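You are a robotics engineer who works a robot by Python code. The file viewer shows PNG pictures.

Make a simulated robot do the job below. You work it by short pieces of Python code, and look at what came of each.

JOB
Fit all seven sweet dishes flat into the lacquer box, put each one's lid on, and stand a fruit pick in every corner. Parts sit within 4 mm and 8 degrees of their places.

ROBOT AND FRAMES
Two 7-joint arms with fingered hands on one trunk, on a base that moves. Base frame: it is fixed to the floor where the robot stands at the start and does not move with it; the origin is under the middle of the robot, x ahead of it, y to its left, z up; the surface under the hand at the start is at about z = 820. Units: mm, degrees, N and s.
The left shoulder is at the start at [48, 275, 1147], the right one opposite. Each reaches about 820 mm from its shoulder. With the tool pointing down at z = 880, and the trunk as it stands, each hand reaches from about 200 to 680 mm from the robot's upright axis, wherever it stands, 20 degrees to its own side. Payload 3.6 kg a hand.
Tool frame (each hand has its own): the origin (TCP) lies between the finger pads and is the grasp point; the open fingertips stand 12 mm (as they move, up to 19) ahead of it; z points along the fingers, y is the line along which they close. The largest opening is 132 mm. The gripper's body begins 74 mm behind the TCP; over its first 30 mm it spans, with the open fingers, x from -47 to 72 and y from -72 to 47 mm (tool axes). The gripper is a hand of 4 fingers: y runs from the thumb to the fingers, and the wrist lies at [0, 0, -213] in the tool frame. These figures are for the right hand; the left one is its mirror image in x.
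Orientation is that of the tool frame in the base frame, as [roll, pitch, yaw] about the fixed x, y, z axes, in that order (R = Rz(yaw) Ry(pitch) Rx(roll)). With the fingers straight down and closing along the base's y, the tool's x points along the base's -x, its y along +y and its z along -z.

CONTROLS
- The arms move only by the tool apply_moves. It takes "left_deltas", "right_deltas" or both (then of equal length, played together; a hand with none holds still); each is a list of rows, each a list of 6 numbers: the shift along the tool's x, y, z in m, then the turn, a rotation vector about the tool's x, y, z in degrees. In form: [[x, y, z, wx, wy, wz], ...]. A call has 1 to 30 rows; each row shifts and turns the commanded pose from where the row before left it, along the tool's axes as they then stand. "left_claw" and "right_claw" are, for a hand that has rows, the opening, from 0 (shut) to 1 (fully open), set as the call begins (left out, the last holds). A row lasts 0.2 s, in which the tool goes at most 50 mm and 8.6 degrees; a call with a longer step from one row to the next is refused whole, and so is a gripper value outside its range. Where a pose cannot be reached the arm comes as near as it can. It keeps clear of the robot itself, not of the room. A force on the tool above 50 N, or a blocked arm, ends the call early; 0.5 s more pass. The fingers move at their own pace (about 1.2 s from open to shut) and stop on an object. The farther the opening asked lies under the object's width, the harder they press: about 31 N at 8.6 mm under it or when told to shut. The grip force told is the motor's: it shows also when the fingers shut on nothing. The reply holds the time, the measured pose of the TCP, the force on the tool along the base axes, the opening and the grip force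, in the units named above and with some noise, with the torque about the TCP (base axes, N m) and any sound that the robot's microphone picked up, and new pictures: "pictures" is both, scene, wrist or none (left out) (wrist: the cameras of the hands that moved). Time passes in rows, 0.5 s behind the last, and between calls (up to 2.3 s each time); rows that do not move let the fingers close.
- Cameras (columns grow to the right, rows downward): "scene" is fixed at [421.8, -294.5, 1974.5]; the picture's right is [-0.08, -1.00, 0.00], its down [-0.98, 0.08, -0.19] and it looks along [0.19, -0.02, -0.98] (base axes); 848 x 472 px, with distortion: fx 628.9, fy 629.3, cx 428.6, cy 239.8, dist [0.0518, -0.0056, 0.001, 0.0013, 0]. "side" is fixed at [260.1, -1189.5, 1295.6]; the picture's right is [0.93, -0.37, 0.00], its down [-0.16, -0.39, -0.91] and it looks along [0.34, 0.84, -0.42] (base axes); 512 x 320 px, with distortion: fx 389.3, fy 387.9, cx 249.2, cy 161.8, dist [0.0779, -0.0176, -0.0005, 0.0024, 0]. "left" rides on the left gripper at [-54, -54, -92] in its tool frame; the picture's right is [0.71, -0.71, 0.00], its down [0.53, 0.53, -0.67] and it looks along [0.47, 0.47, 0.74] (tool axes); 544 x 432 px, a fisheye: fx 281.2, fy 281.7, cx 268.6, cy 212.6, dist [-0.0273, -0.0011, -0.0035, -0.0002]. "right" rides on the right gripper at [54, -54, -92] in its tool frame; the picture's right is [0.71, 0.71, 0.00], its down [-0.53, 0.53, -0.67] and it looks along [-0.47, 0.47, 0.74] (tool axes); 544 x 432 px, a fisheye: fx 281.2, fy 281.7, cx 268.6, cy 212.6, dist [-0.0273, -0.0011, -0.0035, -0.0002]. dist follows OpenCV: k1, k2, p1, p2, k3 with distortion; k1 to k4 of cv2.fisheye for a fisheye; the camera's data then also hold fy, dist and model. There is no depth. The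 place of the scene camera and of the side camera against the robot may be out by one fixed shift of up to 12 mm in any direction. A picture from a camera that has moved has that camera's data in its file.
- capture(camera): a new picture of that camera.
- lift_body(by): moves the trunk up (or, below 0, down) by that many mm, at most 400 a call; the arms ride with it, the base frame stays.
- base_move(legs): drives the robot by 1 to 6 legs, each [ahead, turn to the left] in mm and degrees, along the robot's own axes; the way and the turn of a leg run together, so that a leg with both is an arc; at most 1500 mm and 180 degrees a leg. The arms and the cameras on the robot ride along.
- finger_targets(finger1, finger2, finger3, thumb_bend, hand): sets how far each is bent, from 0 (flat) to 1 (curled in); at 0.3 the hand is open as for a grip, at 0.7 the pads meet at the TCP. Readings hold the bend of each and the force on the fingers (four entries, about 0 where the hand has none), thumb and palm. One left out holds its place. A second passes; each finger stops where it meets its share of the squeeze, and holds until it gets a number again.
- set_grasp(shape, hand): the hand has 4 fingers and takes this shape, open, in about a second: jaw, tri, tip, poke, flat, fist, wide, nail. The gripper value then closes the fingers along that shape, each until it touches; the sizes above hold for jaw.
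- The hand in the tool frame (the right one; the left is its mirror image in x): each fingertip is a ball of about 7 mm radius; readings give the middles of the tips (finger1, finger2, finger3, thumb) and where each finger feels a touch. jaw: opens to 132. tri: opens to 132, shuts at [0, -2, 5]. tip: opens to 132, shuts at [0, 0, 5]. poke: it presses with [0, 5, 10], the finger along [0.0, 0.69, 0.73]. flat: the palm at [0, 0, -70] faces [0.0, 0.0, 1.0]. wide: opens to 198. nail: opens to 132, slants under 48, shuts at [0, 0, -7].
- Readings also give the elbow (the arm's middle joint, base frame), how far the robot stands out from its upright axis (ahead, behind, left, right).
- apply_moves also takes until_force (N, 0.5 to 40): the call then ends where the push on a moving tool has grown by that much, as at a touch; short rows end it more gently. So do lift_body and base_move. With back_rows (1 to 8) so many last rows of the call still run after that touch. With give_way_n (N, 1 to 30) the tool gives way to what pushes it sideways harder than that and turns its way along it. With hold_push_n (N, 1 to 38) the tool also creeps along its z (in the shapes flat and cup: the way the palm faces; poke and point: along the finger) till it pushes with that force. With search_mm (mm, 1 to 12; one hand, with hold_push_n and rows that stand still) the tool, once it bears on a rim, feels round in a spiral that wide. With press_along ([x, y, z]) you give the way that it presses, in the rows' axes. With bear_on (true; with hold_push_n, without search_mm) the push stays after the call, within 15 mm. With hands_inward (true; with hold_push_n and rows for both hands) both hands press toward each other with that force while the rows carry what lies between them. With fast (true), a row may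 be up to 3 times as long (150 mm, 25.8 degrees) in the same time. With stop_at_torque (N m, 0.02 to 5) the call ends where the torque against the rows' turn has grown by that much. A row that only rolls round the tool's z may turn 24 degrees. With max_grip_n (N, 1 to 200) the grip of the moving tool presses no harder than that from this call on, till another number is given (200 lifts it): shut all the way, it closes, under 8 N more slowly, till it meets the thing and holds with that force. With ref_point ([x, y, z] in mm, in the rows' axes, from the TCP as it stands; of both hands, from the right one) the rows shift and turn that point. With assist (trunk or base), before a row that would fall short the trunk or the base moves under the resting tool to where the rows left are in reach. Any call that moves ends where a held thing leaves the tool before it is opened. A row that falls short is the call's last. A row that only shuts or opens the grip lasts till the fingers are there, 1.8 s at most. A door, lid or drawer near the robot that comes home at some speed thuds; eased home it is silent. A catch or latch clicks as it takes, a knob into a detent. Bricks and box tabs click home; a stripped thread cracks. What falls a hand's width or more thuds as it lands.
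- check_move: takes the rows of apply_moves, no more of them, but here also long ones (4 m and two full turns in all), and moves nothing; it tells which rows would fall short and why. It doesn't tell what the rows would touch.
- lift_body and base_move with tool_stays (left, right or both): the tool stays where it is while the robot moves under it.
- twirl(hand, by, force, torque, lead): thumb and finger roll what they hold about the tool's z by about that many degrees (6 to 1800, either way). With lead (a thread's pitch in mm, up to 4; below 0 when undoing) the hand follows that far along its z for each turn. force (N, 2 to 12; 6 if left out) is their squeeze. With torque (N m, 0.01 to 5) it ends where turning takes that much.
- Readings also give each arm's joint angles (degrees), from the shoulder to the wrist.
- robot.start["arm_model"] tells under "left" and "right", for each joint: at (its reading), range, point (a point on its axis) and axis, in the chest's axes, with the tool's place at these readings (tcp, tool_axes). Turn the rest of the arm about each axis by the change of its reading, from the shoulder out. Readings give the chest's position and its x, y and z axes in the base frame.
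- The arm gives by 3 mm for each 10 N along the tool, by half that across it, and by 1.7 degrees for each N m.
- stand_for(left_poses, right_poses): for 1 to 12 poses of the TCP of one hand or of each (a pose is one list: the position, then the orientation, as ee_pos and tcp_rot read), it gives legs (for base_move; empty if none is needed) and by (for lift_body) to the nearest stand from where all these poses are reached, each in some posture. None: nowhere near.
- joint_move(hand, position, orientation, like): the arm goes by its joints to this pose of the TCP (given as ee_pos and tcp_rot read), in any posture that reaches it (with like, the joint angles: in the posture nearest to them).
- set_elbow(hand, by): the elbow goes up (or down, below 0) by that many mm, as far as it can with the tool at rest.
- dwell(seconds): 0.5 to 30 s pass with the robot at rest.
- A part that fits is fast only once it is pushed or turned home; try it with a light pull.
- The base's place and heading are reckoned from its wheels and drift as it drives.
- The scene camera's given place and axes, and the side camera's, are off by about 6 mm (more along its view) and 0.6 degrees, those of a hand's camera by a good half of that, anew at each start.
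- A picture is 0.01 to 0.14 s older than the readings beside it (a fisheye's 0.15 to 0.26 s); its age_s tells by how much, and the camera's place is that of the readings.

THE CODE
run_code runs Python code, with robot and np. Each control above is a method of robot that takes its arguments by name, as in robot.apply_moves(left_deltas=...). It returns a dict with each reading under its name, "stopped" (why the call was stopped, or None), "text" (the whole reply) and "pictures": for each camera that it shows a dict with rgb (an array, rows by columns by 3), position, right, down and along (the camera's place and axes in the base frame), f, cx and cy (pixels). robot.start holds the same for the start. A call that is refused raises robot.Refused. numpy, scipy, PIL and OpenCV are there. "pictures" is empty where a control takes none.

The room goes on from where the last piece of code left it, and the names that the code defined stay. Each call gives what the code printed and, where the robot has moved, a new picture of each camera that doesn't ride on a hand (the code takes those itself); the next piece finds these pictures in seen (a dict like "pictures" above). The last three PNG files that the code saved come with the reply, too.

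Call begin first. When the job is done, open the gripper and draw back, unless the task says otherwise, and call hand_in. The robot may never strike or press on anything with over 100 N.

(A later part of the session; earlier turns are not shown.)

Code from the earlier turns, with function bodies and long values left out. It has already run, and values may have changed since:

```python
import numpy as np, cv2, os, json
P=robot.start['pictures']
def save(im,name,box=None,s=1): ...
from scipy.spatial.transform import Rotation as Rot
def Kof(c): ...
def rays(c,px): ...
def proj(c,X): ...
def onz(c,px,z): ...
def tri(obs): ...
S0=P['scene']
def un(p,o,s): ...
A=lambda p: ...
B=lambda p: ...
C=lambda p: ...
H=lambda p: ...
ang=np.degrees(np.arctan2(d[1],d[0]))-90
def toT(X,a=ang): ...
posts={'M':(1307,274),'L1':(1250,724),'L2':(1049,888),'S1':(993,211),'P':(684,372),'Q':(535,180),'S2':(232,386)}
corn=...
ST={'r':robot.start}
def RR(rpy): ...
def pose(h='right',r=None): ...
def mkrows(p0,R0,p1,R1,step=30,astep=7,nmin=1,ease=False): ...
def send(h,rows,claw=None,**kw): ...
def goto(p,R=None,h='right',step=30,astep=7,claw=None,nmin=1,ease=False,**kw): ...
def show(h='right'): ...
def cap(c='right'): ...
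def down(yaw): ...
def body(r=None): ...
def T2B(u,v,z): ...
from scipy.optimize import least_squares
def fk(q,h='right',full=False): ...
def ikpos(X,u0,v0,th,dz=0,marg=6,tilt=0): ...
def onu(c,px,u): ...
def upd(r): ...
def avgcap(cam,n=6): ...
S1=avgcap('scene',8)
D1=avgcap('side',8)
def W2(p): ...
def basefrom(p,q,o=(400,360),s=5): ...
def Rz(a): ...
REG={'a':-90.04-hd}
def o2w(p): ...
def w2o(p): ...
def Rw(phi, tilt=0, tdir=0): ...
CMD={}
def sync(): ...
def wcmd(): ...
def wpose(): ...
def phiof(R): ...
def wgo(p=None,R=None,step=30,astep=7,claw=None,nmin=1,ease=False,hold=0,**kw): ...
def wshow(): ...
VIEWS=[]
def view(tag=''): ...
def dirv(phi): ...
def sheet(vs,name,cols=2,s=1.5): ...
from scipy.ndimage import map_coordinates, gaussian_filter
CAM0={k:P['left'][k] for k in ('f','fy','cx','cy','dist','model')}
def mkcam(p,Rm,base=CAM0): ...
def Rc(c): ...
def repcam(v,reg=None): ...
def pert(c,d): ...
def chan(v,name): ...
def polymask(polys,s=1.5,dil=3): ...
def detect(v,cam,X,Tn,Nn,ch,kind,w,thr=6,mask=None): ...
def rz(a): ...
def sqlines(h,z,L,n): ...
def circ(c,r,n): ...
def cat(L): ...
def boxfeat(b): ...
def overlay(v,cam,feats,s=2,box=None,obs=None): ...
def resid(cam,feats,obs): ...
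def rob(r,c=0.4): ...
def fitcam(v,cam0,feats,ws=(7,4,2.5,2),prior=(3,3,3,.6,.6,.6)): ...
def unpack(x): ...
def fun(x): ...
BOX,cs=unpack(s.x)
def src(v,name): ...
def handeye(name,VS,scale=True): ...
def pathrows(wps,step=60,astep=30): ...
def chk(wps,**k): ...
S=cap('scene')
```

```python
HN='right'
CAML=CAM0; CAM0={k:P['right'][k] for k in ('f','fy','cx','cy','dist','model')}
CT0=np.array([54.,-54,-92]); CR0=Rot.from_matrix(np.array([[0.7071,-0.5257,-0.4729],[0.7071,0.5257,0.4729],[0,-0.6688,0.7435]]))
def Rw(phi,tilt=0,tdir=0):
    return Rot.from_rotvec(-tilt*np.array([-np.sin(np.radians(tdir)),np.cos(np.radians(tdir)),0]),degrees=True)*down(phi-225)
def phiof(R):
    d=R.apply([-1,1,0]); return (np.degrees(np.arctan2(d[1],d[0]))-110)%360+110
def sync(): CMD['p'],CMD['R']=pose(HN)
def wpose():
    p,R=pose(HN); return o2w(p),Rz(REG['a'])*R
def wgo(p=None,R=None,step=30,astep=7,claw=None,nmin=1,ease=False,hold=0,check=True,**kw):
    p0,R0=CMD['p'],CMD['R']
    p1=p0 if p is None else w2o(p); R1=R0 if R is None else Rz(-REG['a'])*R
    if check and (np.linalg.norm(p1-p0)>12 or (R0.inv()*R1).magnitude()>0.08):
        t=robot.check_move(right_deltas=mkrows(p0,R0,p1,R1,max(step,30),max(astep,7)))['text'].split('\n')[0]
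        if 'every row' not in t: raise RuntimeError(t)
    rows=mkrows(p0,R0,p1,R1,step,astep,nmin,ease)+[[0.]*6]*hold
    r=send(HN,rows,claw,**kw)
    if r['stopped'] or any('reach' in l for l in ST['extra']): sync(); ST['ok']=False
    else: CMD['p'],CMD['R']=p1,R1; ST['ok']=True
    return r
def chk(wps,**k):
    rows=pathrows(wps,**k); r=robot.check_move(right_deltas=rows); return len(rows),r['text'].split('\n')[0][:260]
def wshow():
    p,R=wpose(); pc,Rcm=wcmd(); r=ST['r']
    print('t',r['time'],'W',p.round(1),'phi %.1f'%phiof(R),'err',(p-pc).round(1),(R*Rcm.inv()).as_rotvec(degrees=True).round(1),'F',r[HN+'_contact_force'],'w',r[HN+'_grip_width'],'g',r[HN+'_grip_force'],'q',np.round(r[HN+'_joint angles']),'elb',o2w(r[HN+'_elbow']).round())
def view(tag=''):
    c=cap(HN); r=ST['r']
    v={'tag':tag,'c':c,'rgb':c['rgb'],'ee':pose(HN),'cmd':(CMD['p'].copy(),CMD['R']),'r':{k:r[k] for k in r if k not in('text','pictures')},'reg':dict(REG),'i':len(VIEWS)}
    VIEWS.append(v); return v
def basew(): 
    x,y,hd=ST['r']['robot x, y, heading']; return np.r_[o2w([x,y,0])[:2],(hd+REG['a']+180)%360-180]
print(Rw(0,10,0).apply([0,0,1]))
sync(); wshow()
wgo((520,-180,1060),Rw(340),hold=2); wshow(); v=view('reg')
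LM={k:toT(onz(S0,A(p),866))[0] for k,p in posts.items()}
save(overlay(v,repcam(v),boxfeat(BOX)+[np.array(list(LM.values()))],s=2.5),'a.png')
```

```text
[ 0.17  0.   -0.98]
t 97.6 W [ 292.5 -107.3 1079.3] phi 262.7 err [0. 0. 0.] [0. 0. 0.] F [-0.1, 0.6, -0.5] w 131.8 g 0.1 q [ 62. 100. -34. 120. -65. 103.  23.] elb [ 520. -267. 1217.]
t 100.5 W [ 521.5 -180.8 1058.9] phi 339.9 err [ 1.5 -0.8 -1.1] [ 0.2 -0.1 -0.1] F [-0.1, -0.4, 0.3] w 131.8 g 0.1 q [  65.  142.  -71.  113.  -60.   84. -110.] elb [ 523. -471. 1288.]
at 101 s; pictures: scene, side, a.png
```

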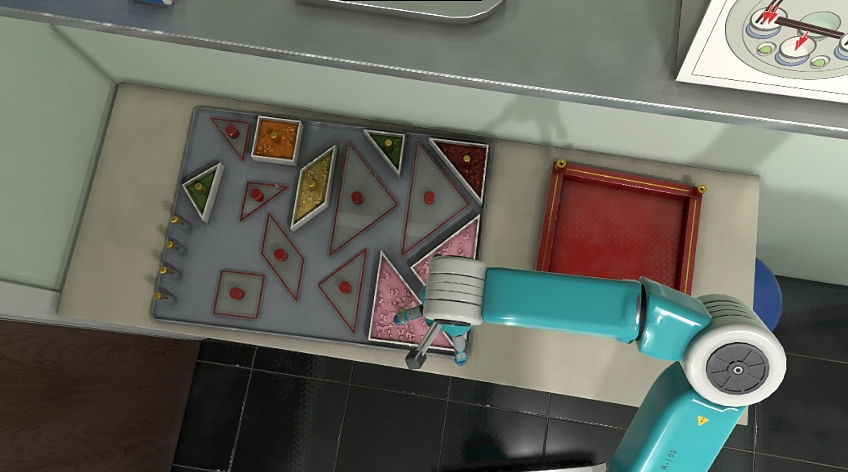

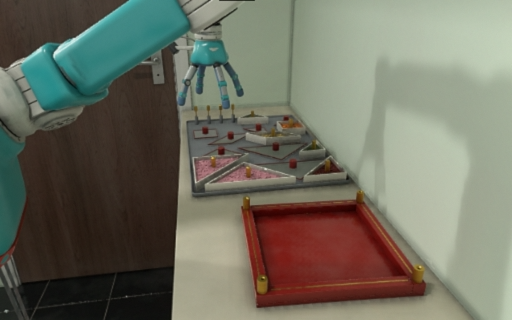

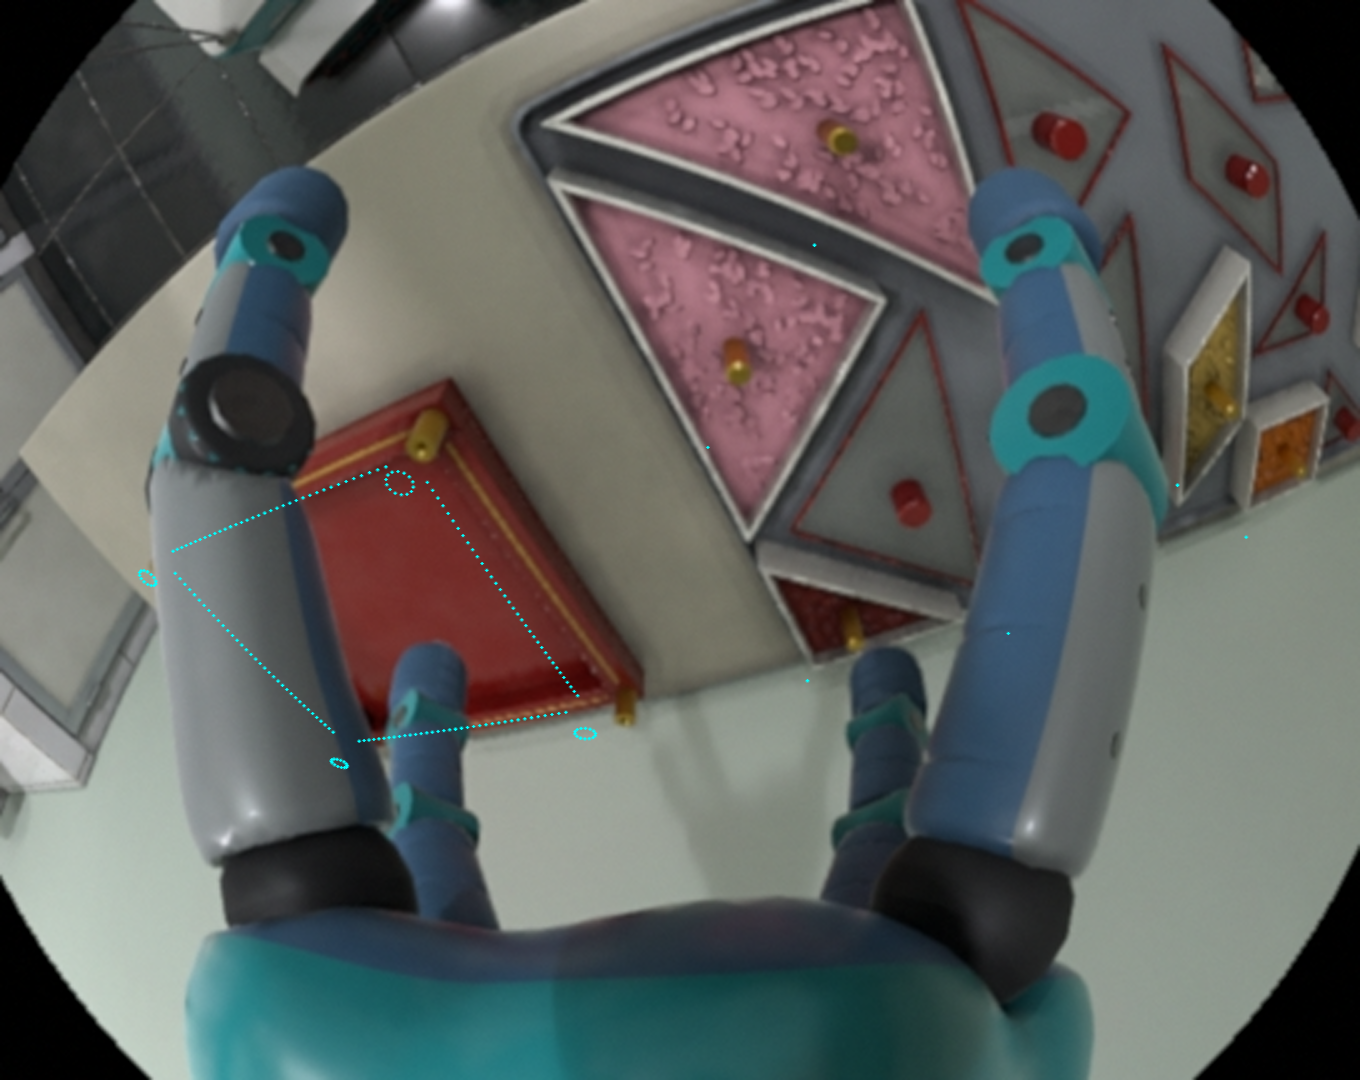

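```python
def tocam_T(c): Q=rz(-ang); return mkcam(Q@c['position'],Q@Rc(c),{k:c[k] for k in ('f','fy','cx','cy','dist','model')})
SC=tocam_T(S1); SV={'rgb':S1['rgb']}; DC=tocam_T(D1)
s2=np.sqrt(2)
def canon(t,a):
    if t in 'LMS':
        L={'L':2*a,'M':s2*a,'S':a}[t]; return np.array([[L*s2/3,0],[-L*s2/6,L/s2],[-L*s2/6,-L/s2]])
    if t=='Q': return np.array([[1,-1],[1,1],[-1,1],[-1,-1]])*a/2
    h=a/s2; return np.array([[1.5*h,-h/2],[0.5*h,h/2],[-1.5*h,h/2],[-0.5*h,-h/2]])
def inset(V,e):
    D=np.roll(V,-1,0)-V; D/=np.linalg.norm(D,axis=1)[:,None]; N=np.c_[D[:,1],-D[:,0]]; out=[]
    for i in range(len(V)):
        out.append(np.linalg.solve(np.array([N[i-1],N[i]]),[N[i-1]@V[i]-e,N[i]@V[i]-e]))
    return np.array(out)
def polyfeat(V,z,sp=4.,end=5.,ns=None):
    X=[];T_=[];N=[]
    for i in range(len(V)):
        a,b=V[i],V[(i+1)%len(V)]; L=np.linalg.norm(b-a); d=(b-a)/L; n=ns[i]
        s=np.linspace(end,L-end,n); X.append(np.c_[a+s[:,None]*d,np.full(n,z)]); T_.append(np.tile([d[0],d[1],0],(n,1))); N.append(np.tile([d[1],-d[0],0],(n,1)))
    return np.vstack(X),np.vstack(T_),np.vstack(N)
def nsof(t): V=canon(t,80); return [int(np.linalg.norm(V[i]-V[(i+1)%len(V)])/4.5) for i in range(len(V))]
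NS={t:nsof(t) for t in 'LMSQP'}
G={'a':80.,'e':0.,'th':3.5,'hd':22.,'hp':41.,'rp':5.5,'le':1.5,'hl':3.,'hk':23.,'rk':10.,'zt':826.}
def opose(o):
    Q=rz(o['a'])
    if o.get('rx',0) or o.get('ry',0): Q=cv2.Rodrigues(np.radians([o.get('rx',0),o.get('ry',0),0.]))[0]@Q
    return Q,np.array([o['x'],o['y'],o['z']])
def objfeat(o,g=None):
    g=g or G; Q,t=opose(o); f=lambda F:(F[0]@Q.T+t,F[1]@Q.T,F[2]@Q.T); V=canon(o['t'],g['a']); ns=NS[o['t']]
    if o['k']=='d':
        return [f(polyfeat(inset(V,g['e']),g['hd'],ns=ns,end=5))+('W','fall'), f(polyfeat(inset(V,g['e']+g['th']),g['hd'],ns=ns,end=4))+('W','rise')]
    return [f(polyfeat(inset(V,g['le']),g['hl'],ns=ns,end=5))+('RG','ridge')]
def objdetect(v,cam,o,w,F=None):
    F=F or objfeat(o); obs=[]
    for j,f in enumerate(F):
        q,n,ok,b=detect(v,cam,*f,w,thr=(7 if o['k']=='d' else 4))
        if o['k']=='d':
            d=cam['position']-f[0]; side=(d*f[2]).sum(1)/np.linalg.norm(d,axis=1)
            ok&=(side<0.03) if j==0 else (side>-0.03)
        obs.append((q,n,ok,b))
    return obs
def fitobj(vc,o,keys=('x','y','a'),ws=(4,2.5,2),pri=None):
    o0=dict(o); x=np.zeros(len(keys)); mk=lambda x:{**o0,**{k:o0.get(k,0)+x[i] for i,k in enumerate(keys)}}
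    pr=np.array([(pri or {}).get(k,20) for k in keys],float)
    for w in ws:
        OB=[objdetect(v,c,mk(x),w) for v,c in vc]
        def fun(x):
            F=objfeat(mk(x)); return np.concatenate([rob(resid(c,F,ob),max(0.4,w/5))/0.5 for (v,c),ob in zip(vc,OB)]+[x/pr])
        x=least_squares(fun,x).x
    F=objfeat(mk(x)); r=np.concatenate([resid(c,F,ob) for (v,c),ob in zip(vc,OB)])
    return mk(x),OB,r
def initobj(k,t,Xs,z):
    V=canon(t,80); best=None; Xs=Xs[:,:2]; c=Xs.mean(0)
    for a in np.arange(0,360,0.5):
        W_=V@rz(a)[:2,:2].T+c; e=np.linalg.norm(W_[:,None]-Xs[None],axis=2).min(1).sum()
        if best is None or e<best[0]-1e-6: best=(e,a)
    print(k,t,round(best[0],1),end='; ')
    return {'k':k,'t':t,'x':c[0],'y':c[1],'a':best[1],'z':z}
lidc={'La':[(1111,204),(1314,455),(1052,657)],'Lb':[(831,204),(1030,456),(759,664)],'M':[(905,635),(714,779),(856,973)],'P':[(516,490),(487,652),(627,845),(657,678)],'Q':[(329,721),(499,742),(468,914),(295,892)],'Sa':[(431,369),(593,386),(403,525)],'Sb':[(283,114),(440,129),(413,281)]}
OBJ={}
for k,c in corn.items(): OBJ['d'+k]=initobj('d',k[0],onz(SC,[A(p) for p in c],848),826.)
for k,c in lidc.items(): OBJ['l'+k]=initobj('l',k[0],onz(SC,[A(p) for p in c],829),826.)
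print()
for k in OBJ:
    OBJ[k],ob,r=fitobj([(SV,SC)],OBJ[k],ws=(2,1.5)); print(k,{a:round(float(b),1) for a,b in OBJ[k].items() if a in 'xyaz'},len(r),np.median(r).round(2),np.median(abs(r)).round(2))
BOXL=dict(BOX); BOX.update(x=737.2,y=-495.3,a=-2.25,s=126.5)
for w in (2,1.5):
    ob=[detect(SV,SC,*f,w) for f in boxfeat(BOX)]
    mk=lambda x:{**BOX,'x':BOX['x']+x[0],'y':BOX['y']+x[1],'a':BOX['a']+x[2]}
    s=least_squares(lambda x:rob(resid(pert(SC,np.r_[0,0,x[3],0,0,0]),boxfeat(mk(x)),ob)),np.zeros(4)); 
    s3=least_squares(lambda x:rob(resid(SC,boxfeat(mk(x)),ob)),np.zeros(3)); BOX=mk(s3.x); print(s.x,s3.x)
print(BOX)
save(overlay(SV,SC,sum([objfeat(o) for o in OBJ.values()],[])+boxfeat(BOX),s=3,box=(140,90,730,370)),'a.png')
```

```text
d M 3.1; d L 2.5; d L 1.8; d S 1.1; d P 2.5; d Q 1.8; d S 2.1; l L 8.0; l L 4.1; l M 6.8; l P 5.5; l Q 4.1; l S 7.3; l S 8.7; 
dM {'x': 853.4, 'y': -201.2, 'a': 316.6, 'z': 826.0} 85 -0.28 0.28
dL1 {'x': 642.7, 'y': -204.5, 'a': 91.6, 'z': 826.0} 120 -0.2 0.2
dL2 {'x': 555.9, 'y': -131.1, 'a': 136.6, 'z': 826.0} 120 0.0 0.06
dS1 {'x': 861.6, 'y': -53.4, 'a': 316.6, 'z': 826.0} 59 -0.13 0.13
dP {'x': 762.9, 'y': 72.5, 'a': 1.6, 'z': 826.0} 84 -0.31 0.31
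dQ {'x': 843.4, 'y': 158.6, 'a': 1.7, 'z': 826.0} 68 -0.37 0.37
dS2 {'x': 726.2, 'y': 274.0, 'a': 86.0, 'z': 826.0} 59 -0.22 0.22
lLa {'x': 775.6, 'y': -143.4, 'a': 271.6, 'z': 826.0} 120 -0.26 0.26
lLb {'x': 754.8, 'y': -11.2, 'a': 271.5, 'z': 826.0} 120 -0.27 0.27
lM {'x': 586.7, 'y': -19.0, 'a': 91.6, 'z': 826.0} 85 -0.1 0.1
lP {'x': 627.9, 'y': 107.8, 'a': 46.7, 'z': 826.0} 84 -0.09 0.09
lQ {'x': 547.0, 'y': 171.6, 'a': 1.5, 'z': 826.0} 68 -0.23 0.23
lSa {'x': 732.3, 'y': 173.9, 'a': 46.5, 'z': 826.0} 59 0.03 0.05
lSb {'x': 846.7, 'y': 244.5, 'a': 316.6, 'z': 826.0} 59 0.03 0.07
[-1.7   1.54  0.06 -4.69] [-0.64  0.27  0.05]
[-1.06  1.28  0.   -4.71] [ 0.  0. -0.]
{'x': np.float64(736.5602277483634), 'y': np.float64(-495.03219549265464), 'a': np.float64(-2.2034018857951168), 'g': 126.5, 'zr': 847.0, 's': 126.5, 'zs': np.float64(870.1051244342328), 'ro': np.float64(7.935625257946119)}
at 101 s; pictures: a.png
```

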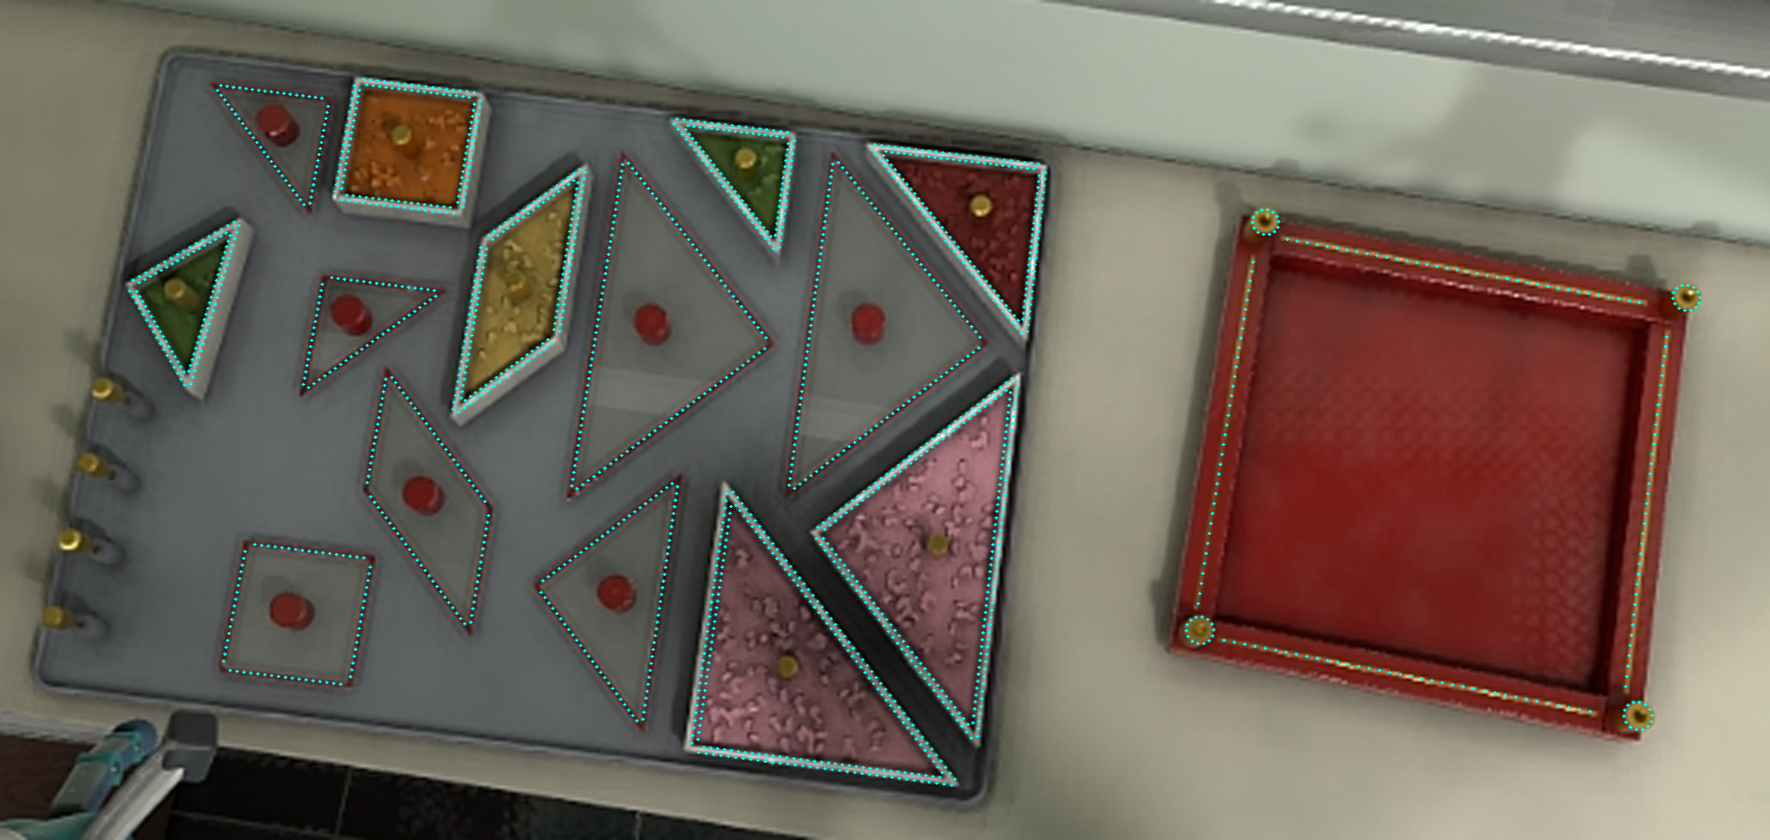

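```python
MOPEN=polymask([[(300,166),(345,200),(340,250),(312,290),(305,370),(316,430),(295,485),(330,600),(365,730),(395,790),(392,680),(410,645),(455,645),(468,680),(465,790),(498,925),(820,895),(836,815),(852,770),(852,670),(880,645),(915,660),(925,750),(965,610),(1005,470),(990,430),(1005,370),(1000,300),(968,215),(1000,170),(1050,175),(1095,230),(1125,350),(1168,490),(1160,560),(1115,800),(1072,900),(1065,965),(1095,1020),(1095,1080),(186,1080),(186,980),(205,935),(228,925),(205,850),(160,640),(145,480),(180,370),(218,230),(260,175)]],s=2.5)
def bpt(x,y,z): return rz(BOX['a'])@[x,y,0]+[BOX['x'],BOX['y'],z]
SOCK=lambda k:bpt(BOX['s']*(1 if k[0]=='F' else -1),BOX['s']*(1 if k[1]=='L' else -1),BOX['zs'])
top=lambda k:np.array([OBJ[k]['x'],OBJ[k]['y'],OBJ[k]['z']+(G['hp'] if k[0]=='d' else G['hk'])])
v=VIEWS[-1]; v['mask']=MOPEN
Xw=np.array([top('dL2'),top('dL1'),top('dM'),SOCK('NL'),SOCK('FL'),top('lP'),top('lLa')]); px=np.array([un(p,(0,0),2.5) for p in [(843,140),(738,372),(854,641),(421,449),(625,719),(1254,181),(913,511)]])
c0=repcam(v); s=least_squares(lambda x:(proj(pert(c0,[x[0],x[1],0,0,0,x[2]]),Xw)-px).ravel(),np.zeros(3)); print(s.x,s.fun)
c1_=pert(c0,[s.x[0],s.x[1],0,0,0,s.x[2]])
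def sceneobs(v,cam,w,names,box=True):
    F=[];O=[]
    if box:
        for f in boxfeat(BOX): F.append(f); O.append(detect(v,cam,*f,w,thr=4))
    for k in names:
        Fk=objfeat(OBJ[k]); 
        if np.linalg.norm(top(k)-cam['position'])>520: continue
        F+=Fk; O+=objdetect(v,cam,OBJ[k],w,Fk)
    return F,O
def fitview(v,cam0,names,ws=(5,3,2),prior=(4,4,2,.3,.3,1.),box=True):
    d=np.zeros(6)
    for w in ws:
        F,O=sceneobs(v,pert(cam0,d),w,names,box)
        X=np.vstack([f[0][o[2]] for f,o in zip(F,O)]);q=np.vstack([o[0][o[2]] for o in O]);n=np.vstack([o[1][o[2]] for o in O])
        rs=lambda d:((proj(pert(cam0,d),X)-q)*n).sum(1)
        s=least_squares(lambda d:np.r_[rob(rs(d),max(0.4,w/5))/0.8,d/np.array(prior)],d,x_scale=[1,1,1,.2,.2,.2]); d=s.x
    v['cam']=pert(cam0,d); v['F'],v['O']=F,O; v['d']=d; v['cov']=np.linalg.inv(s.jac.T@s.jac); return v['cam'],d,rs(d)
cam,d,r=fitview(v,c1_,list(OBJ)); print(d,len(r),np.median(abs(r)))
def setreg(v,cam):
    # make the reported camera land on the fitted one (yaw and x, y only)
    c=repcam(v); dR=Rot.from_matrix(Rc(cam)@Rc(c).T).as_rotvec(degrees=True); a=v['reg']['a']+dR[2]
    look=lambda c:c['position']+c['along']*150
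    t=look(cam)-Rz(a).apply(look(v['c'])); t[2]=0; REG.update(a=a,t=t,id=REG['id']+1)
setreg(v,cam); print(basew()); wshow()
save(overlay(v,cam,v['F'],obs=v['O'],s=2.5),'a.png')
```

```text
[ 36.97 -20.02  -3.02] [-2.55  1.51  1.86 -0.4  -0.21 -1.37  1.76 -1.23 -0.01 -1.87 -1.    0.91 -0.34 -0.68]
[ 5.3   3.32 -3.4  -0.4   0.55 -0.24] 704 0.27104525553107056
[  23.81 -534.75  104.  ]
t 100.5 W [ 561.  -202.4 1058.9] phi 336.6 err [ 1.4 -0.9 -1.1] [ 0.2 -0.1 -0.1] F [-0.1, -0.4, 0.3] w 131.8 g 0.1 q [  65.  142.  -71.  113.  -60.   84. -110.] elb [ 546. -493. 1288.]
at 101 s; pictures: a.png
```

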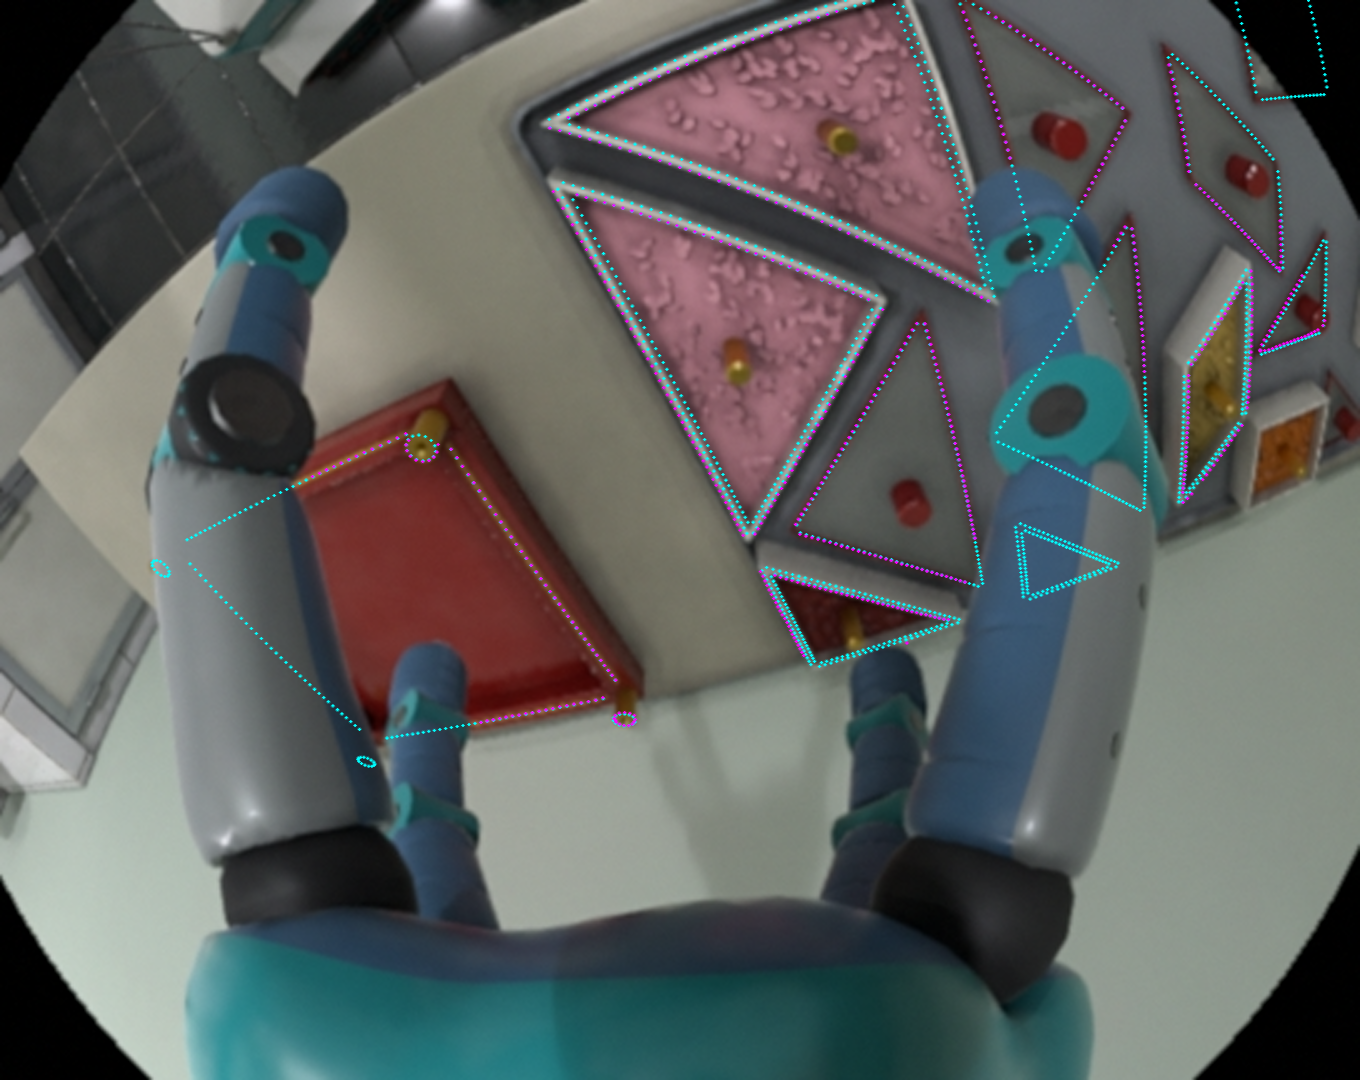

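```python
o=OBJ['dL2']; o.update(x=556.8,y=-128.5,a=136.6)
def odo():
    x,y,hd=ST['r']['robot x, y, heading']; return np.array([x,y,0.]),Rz(hd)
def drive(legs,**kw):
    t0,Q0=odo(); r=upd(robot.base_move(legs=[[float(a),float(b)] for a,b in legs],**kw))
    r2=upd(robot.dwell(seconds=0.6)); t1,Q1=odo(); Q=Q1*Q0.inv()
    CMD['p']=Q.apply(CMD['p']-t0)+t1; CMD['R']=Q*CMD['R']; return r
def respmaps(v):
    im=v['rgb'].astype(np.float32); R_,G_,B_=im[...,0],im[...,1],im[...,2]
    def ridge(c,s1,s2): return np.clip(gaussian_filter(c,s1)-gaussian_filter(c,s2),0,None)
    red=gaussian_filter(((R_-G_)>12).astype(np.float32),3)
    M={'G':np.clip(ridge(G_,1,3)/6,0,1)*np.clip(red*2-0.6,0,1),'RG':np.clip(ridge(R_-G_,1,3)/6,0,1),'W':np.clip(ridge(chan(v,'W'),1.2,4)/12,0,1)}
    for k in M:
        if v.get('mask') is not None: M[k][v['mask']]=0
        M[k]=gaussian_filter(M[k],1.5)
    return M
def coarse(v,cam0,names,rng_=(20,20,2),st=(2.5,1)):
    M=respmaps(v); Xs={'G':[boxfeat(BOX)[0][0]],'RG':[],'W':[]}
    for k in names:
        F=objfeat(OBJ[k])
        if k[0]=='d': Xs['W'].append(((F[0][0]+F[1][0])/2)[::2])
        else: Xs['RG'].append(F[0][0][::2])
    Xs={k:np.vstack(x) for k,x in Xs.items() if x}
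    for k in Xs:
        p=proj(cam0,Xs[k]); Xs[k]=Xs[k][(p[:,0]>-40)&(p[:,0]<584)&(p[:,1]>-40)&(p[:,1]<400)&(np.linalg.norm(Xs[k]-cam0['position'],axis=1)<500)]
    dx=np.arange(-rng_[0],rng_[0]+.1,st[0]);dy=np.arange(-rng_[1],rng_[1]+.1,st[0]); D=np.array([[a,b,0] for a in dx for b in dy]); out=[]
    for da in np.arange(-rng_[2],rng_[2]+.01,st[1]):
        c=pert(cam0,[0,0,0,0,0,da]); sc=np.zeros(len(D))
        for k,X in Xs.items():
            if len(X)==0: continue
            p=proj(c,(X[None]-D[:,None]).reshape(-1,3)); sc+=map_coordinates(M[k],[p[:,1],p[:,0]],order=1,mode='constant').reshape(len(D),-1).sum(1)
        j=sc.argmax(); out.append((sc[j],D[j,0],D[j,1],da,np.median(sc)))
    b=max(out); return pert(cam0,[b[1],b[2],0,0,0,b[3]]),np.array(b)
def rereg(mask=None,names=None,rng_=(25,25,3)):
    v=view('reg'); v['mask']=MOPEN if mask is None else mask; names=list(OBJ) if names is None else names
    c,b=coarse(v,repcam(v),names,rng_); cam,d,r=fitview(v,c,names); setreg(v,cam); v['reg']=dict(REG)
    print('rereg coarse',b,'fine',d,len(r),'med %.2f'%np.median(abs(r)),'base',basew()); return v
wgo((560,-130,1040),Rw(340),hold=2); v=rereg(); wshow()
drive([[0,6]]); v=rereg()
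drive([[-280,0]]); v=rereg(); wshow()
save(overlay(v,v['cam'],v['F'],obs=v['O'],s=2),'a.png')
```

```text
rereg coarse [220.63  -2.5    0.     0.    82.44] fine [ 3.19 -0.46 -5.43 -0.01  0.29  0.07] 855 med 0.34 base [  24.49 -535.84  103.98]
t 101.9 W [ 562.  -131.4 1038.8] phi 339.9 err [ 1.9 -1.  -1.2] [-0.2  0.  -0.2] F [1.8, 0.5, -0.4] w 131.8 g 0.0 q [  62.  128.  -68.  103.  -64.   84. -109.] elb [ 564. -424. 1271.]
rereg coarse [195.66  -5.     0.     0.    67.53] fine [ 4.77  1.2  -5.58 -0.06  0.27  0.06] 752 med 0.35 base [  24.22 -532.22  110.14]
rereg coarse [141.94  -5.    -2.5    0.    42.29] fine [ 3.84  2.08 -3.71 -0.16  0.3   0.1 ] 474 med 0.24 base [ 122.32 -798.57  110.24]
t 106.9 W [ 613.7 -341.7 1039. ] phi 346.0 err [ 3.1 -4.6 -1. ] [ 0.1  0.1 -0.3] F [0.3, 0.3, -0.1] w 131.8 g 0.1 q [  62.  129.  -68.  104.  -64.   84. -109.] elb [ 648. -630. 1269.]
at 107 s; pictures: scene, side, a.png
```

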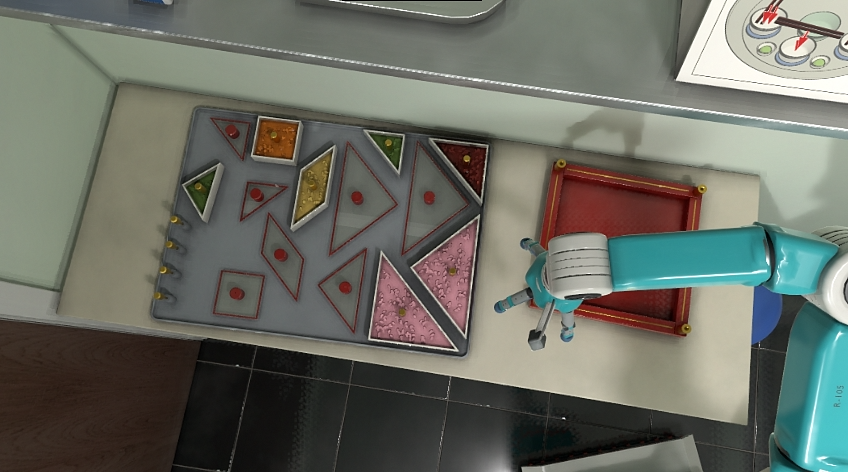

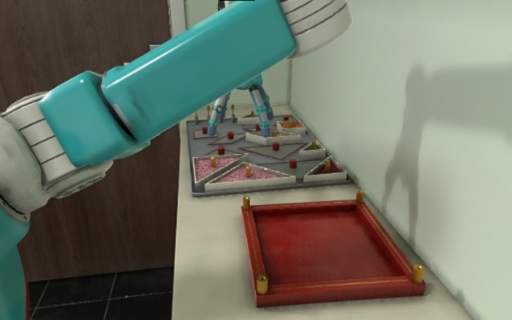

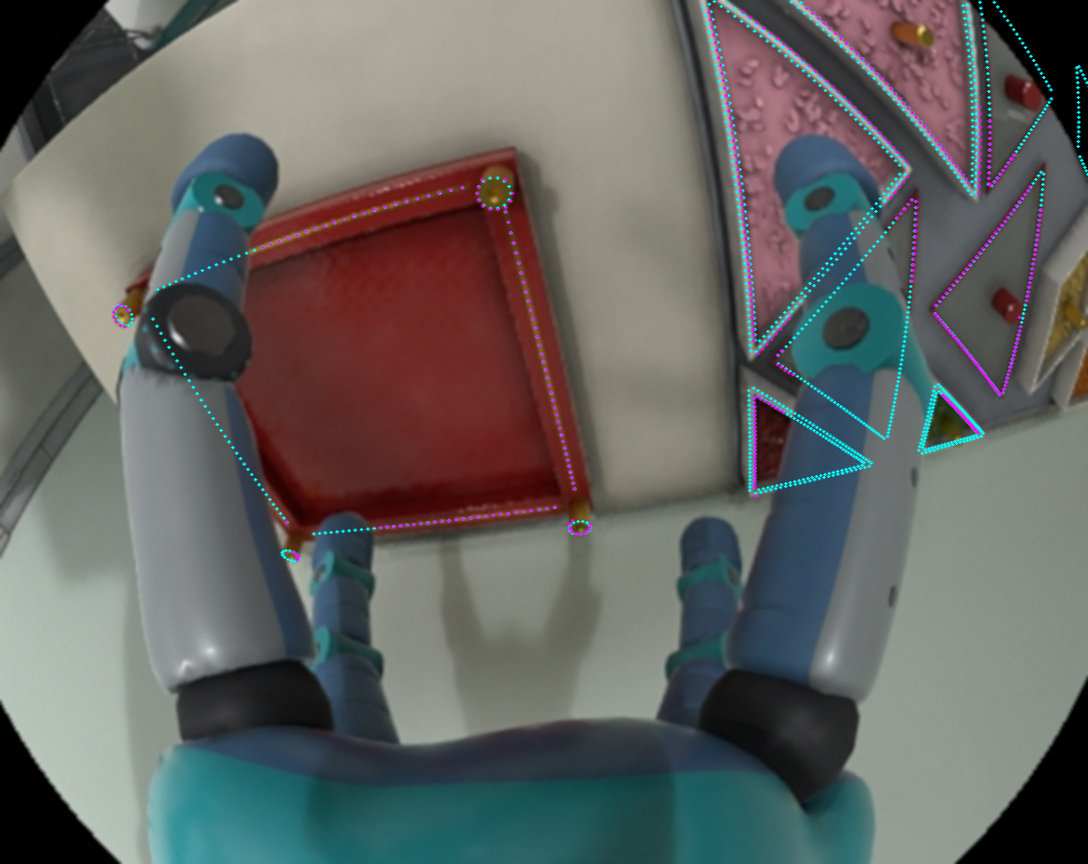

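```python
drive([[-135,0]]); v=rereg()
drive([[0,90-basew()[2]]]); v=rereg(); wshow(); body()
save(overlay(v,v['cam'],v['F'],obs=v['O'],s=2),'a.png')
```

```text
rereg coarse [136.64  -2.5   -2.5    0.    36.61] fine [ 1.51  1.39 -4.14 -0.12  0.04 -0.1 ] 413 med 0.13 base [ 172.77 -933.46  110.04]
rereg coarse [35.67 -2.5  -5.    0.    4.61] fine [-0.06  0.38 -0.35 -0.01  0.01 -0.23] 60 med 0.04 base [ 154.51 -928.36   90.21]
t 111.4 W [ 771.1 -669.7 1036.7] phi 325.9 err [-0.2 -7.6 -3.3] [-0.   0.  -0.4] F [-0.1, 0.0, 0.3] w 131.8 g 0.0 q [  62.  129.  -68.  104.  -64.   84. -109.] elb [ 709. -952. 1271.]
{'chest position': [-4.0, -940.9, 1119.6], 'chest axes': [[0.1414, 0.9891, -0.0399], [-0.9899, 0.1415, 0.0], [0.0057, 0.0395, 0.9992]], 'robot x, y, heading': [-5.8, -946.3, 81.9], 'stands out': [388.0, 259.0, 615.0, 697.0], 'trunk travel left (down, up)': [-396.0, 279.0]}
at 111 s; pictures: scene, side, a.png
```

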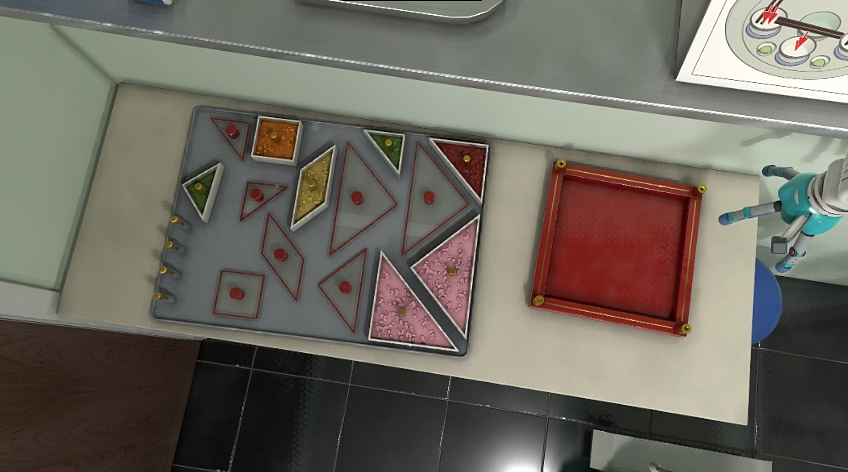

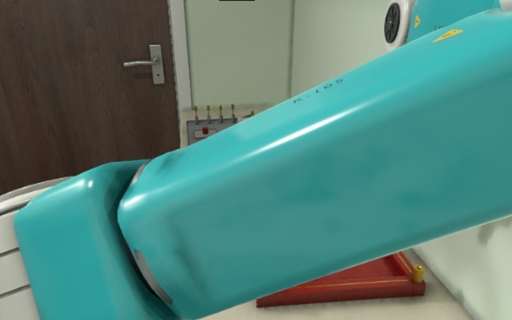

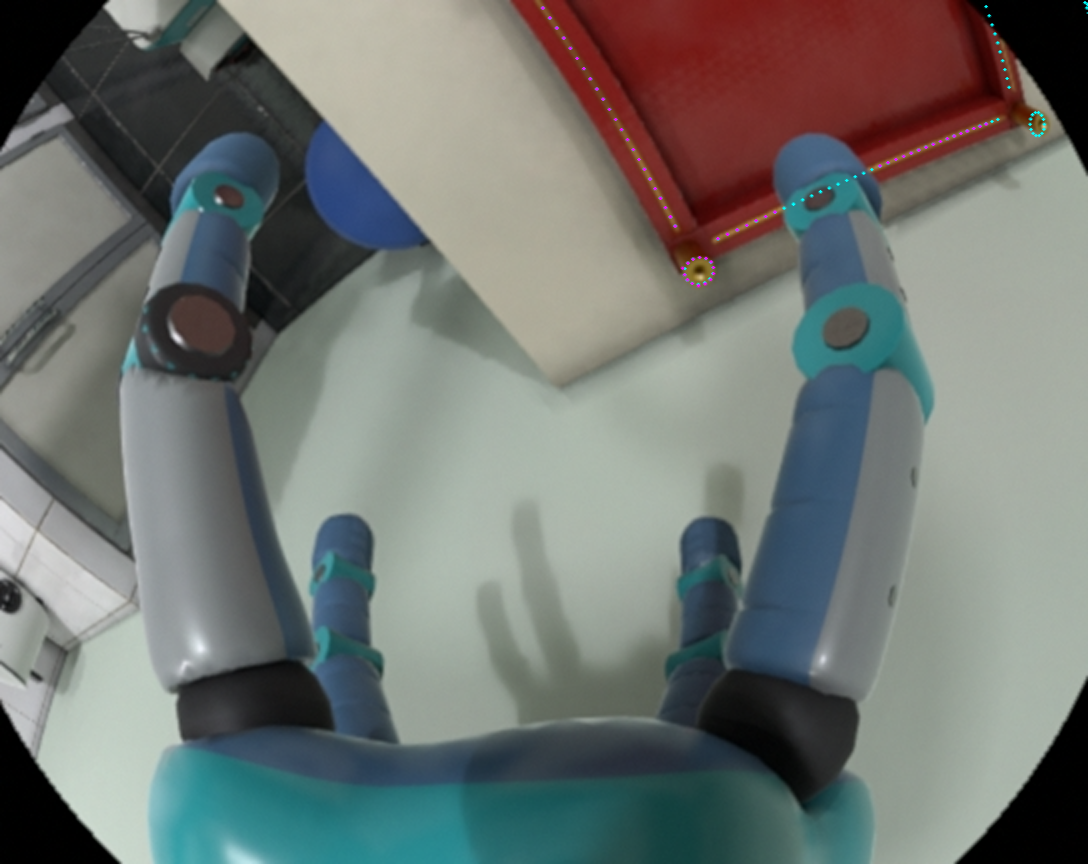

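```python
def drive(legs,**kw):
    b=basew(); p,_=wpose(); own=rz(-b[2])@(p-[b[0],b[1],0]); x,y,th=b
    for a,t in legs:
        x+=a*np.cos(np.radians(th+t/2)); y+=a*np.sin(np.radians(th+t/2)); th+=t
        q=rz(th)@own+[x,y,0]; ext=x+228*abs(np.sin(np.radians(th)))+250*abs(np.cos(np.radians(th)))
        assert q[0]<775 and ext<440 and y<-30, (q,ext,y)
    r=upd(robot.base_move(legs=[[float(a),float(b)] for a,b in legs],**kw))
    r2=upd(robot.dwell(seconds=0.6)); sync(); return r
sync(); wgo((660,-590,1020),Rw(350)); drive([[70,0]]); v=rereg(); wshow()
CAL=[]
for phi,p,tl,td in [(360,(660,-495,1020),0,0),(405,(680,-550,1000),0,0),(430,(720,-560,1010),0,0),(360,(700,-480,1000),15,90),(360,(690,-495,990),15,180),(315,(690,-450,1000),0,0),(270,(738,-430,1010),0,0),(270,(738,-430,1010),15,0),(225,(780,-450,1000),0,0),(180,(790,-495,1020),0,0),(180,(780,-495,1000),15,90),(150,(770,-520,1000),0,0)]:
    try: wgo(p,Rw(phi,tl,td),hold=2)
    except RuntimeError as e: print(phi,e); continue
    wshow(); v=view('cal'); v['mask']=MOPEN; CAL.append(v)
    cam,d,r=fitview(v,repcam(v),list(OBJ),ws=(7,4,2)); print('   ',d,len(r),np.median(abs(r)).round(2))
sheet([overlay(v,v['cam'],v['F'],obs=v['O'],s=1) for v in CAL],'a.png',cols=3,s=1)
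```

```text
rereg coarse [102.96   0.     2.5    0.    34.41] fine [ 2.56  1.27 -3.96 -0.18  0.12 -0.05] 343 med 0.26 base [ 158.72 -861.45   90.15]
t 115.1 W [ 662.1 -516.3 1020.1] phi 350.3 err [0. 0. 0.] [0. 0. 0.] F [0.3, 0.3, -0.8] w 131.8 g 0.1 q [  64.  112.  -57.  112.  -70.   88. -106.] elb [ 735. -800. 1237.]
t 115.9 W [ 659.6 -495.7 1020.9] phi 360.0 err [-0.4 -0.7  0.9] [ 0.1  0.3 -0. ] F [-0.4, 0.1, 0.4] w 131.8 g 0.1 q [  64.  107.  -56.  108.  -72.   90. -115.] elb [ 734. -776. 1226.]
    [ 0.87 -0.23 -5.54 -0.52 -0.05 -0.06] 374 0.18
t 117.8 W [ 681.4 -549.4 1000.4] phi 405.2 err [1.4 0.6 0.4] [0.3 0.1 0.2] F [-0.4, -0.2, 0.4] w 131.8 g 0.1 q [  59.  120.  -60.  117.  -68.   80. -166.] elb [ 723. -836. 1252.]
    [-3.49  1.3  -3.07 -0.47  0.02 -0.  ] 187 0.28
430 right hand would fall short: row 2, 3, 4 (row 2: joint 7 at its end (1 is at the shoulder); short by 10.0 mm and 6.0 degrees; another posture of the arm reaches the last pose; with assist the robot looks for a place from which the rows are in reach)
t 119.9 W [ 700.8 -480.3  999.2] phi 359.9 err [ 0.8 -0.3 -0.8] [ 0.1 -0.  -0.1] F [-0.2, -0.6, 0.0] w 131.8 g 0.1 q [  56.  117.  -59.  111.  -72.   65. -123.] elb [ 727. -821. 1249.]
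    [ 0.36 -0.44 -3.74 -0.2  -0.3   0.11] 241 0.24
t 121.3 W [ 690.9 -494.4  990.9] phi 360.2 err [0.9 0.6 0.9] [-0.1  0.1  0.3] F [0.5, 0.4, 0.1] w 131.8 g 0.0 q [  56.  108.  -59.   96.  -57.   83. -133.] elb [ 735. -784. 1222.]
    [-1.22  0.45 -4.84 -0.15  0.11 -0.  ] 379 0.2
t 123.3 W [ 691.  -451.3 1001. ] phi 315.2 err [ 1.  -1.3  1. ] [-0.1 -0.2  0.2] F [0.1, -0.2, 0.5] w 131.8 g 0.1 q [ 66.  99. -60.  96. -76.  91. -76.] elb [ 730. -737. 1205.]
    [ 1.92 -1.64 -6.26 -0.4   0.01 -0.02] 144 0.16
t 125.2 W [ 740.4 -430.7 1010.2] phi 270.1 err [ 2.4 -0.7  0.2] [0.  0.  0.1] F [-0.1, 0.2, 0.0] w 131.8 g 0.0 q [ 68.  96. -60.  82. -78.  94. -41.] elb [ 730. -723. 1200.]
    [ 1.79 -7.21 -4.16  0.04 -0.03  0.07] 182 0.1
t 126.3 W [ 739.2 -430.6 1009.2] phi 270.0 err [ 1.2 -0.6 -0.8] [-0.1 -0.3  0. ] F [-0.4, 0.1, 0.4] w 131.8 g 0.0 q [ 70.  95. -62.  92. -92.  96. -31.] elb [ 731. -714. 1200.]
    [ 0.92 -5.99 -3.55 -0.12 -0.01  0.09] 155 0.08
t 128.2 W [ 782.  -451.9 1000.9] phi 225.1 err [ 2.  -1.9  0.9] [0.1 0.  0.1] F [-0.4, 0.1, 0.5] w 131.8 g 0.1 q [ 64.  99. -60.  78. -77.  92.  -4.] elb [ 734. -735. 1201.]
    [ 0.1  -6.73 -3.89 -0.05 -0.2   0.17] 159 0.1
t 130.3 W [ 790.9 -495.5 1019.7] phi 180.1 err [ 0.9 -0.5 -0.3] [ 0.  -0.   0.1] F [0.1, 0.8, 1.2] w 131.8 g 0.1 q [ 61. 108. -60.  84. -73.  91.  39.] elb [ 738. -780. 1223.]
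    [-4.74 -7.31 -2.75 -0.26 -0.18  0.15] 301 0.19
t 131.4 W [ 780.4 -495.7  999.6] phi 180.0 err [ 0.4 -0.7 -0.4] [ 0.   0.1 -0. ] F [-0.4, -0.1, -0.1] w 131.8 g 0.1 q [ 63. 119. -72.  99. -67.  65.  39.] elb [ 728. -833. 1246.]
    [-3.99 -3.89 -3.74 -0.44 -0.2   0.14] 245 0.2
t 132.8 W [ 769.8 -521.3 1000.2] phi 149.9 err [-0.2 -1.3  0.2] [-0.1 -0.3 -0.1] F [0.0, 0.2, 0.1] w 131.8 g 0.1 q [ 61. 114. -65.  95. -70.  84.  73.] elb [ 732. -807. 1236.]
    [-4.6  -4.45 -2.87 -0.43  0.06  0.  ] 214 0.13
at 133 s; pictures: scene, side, a.png
```

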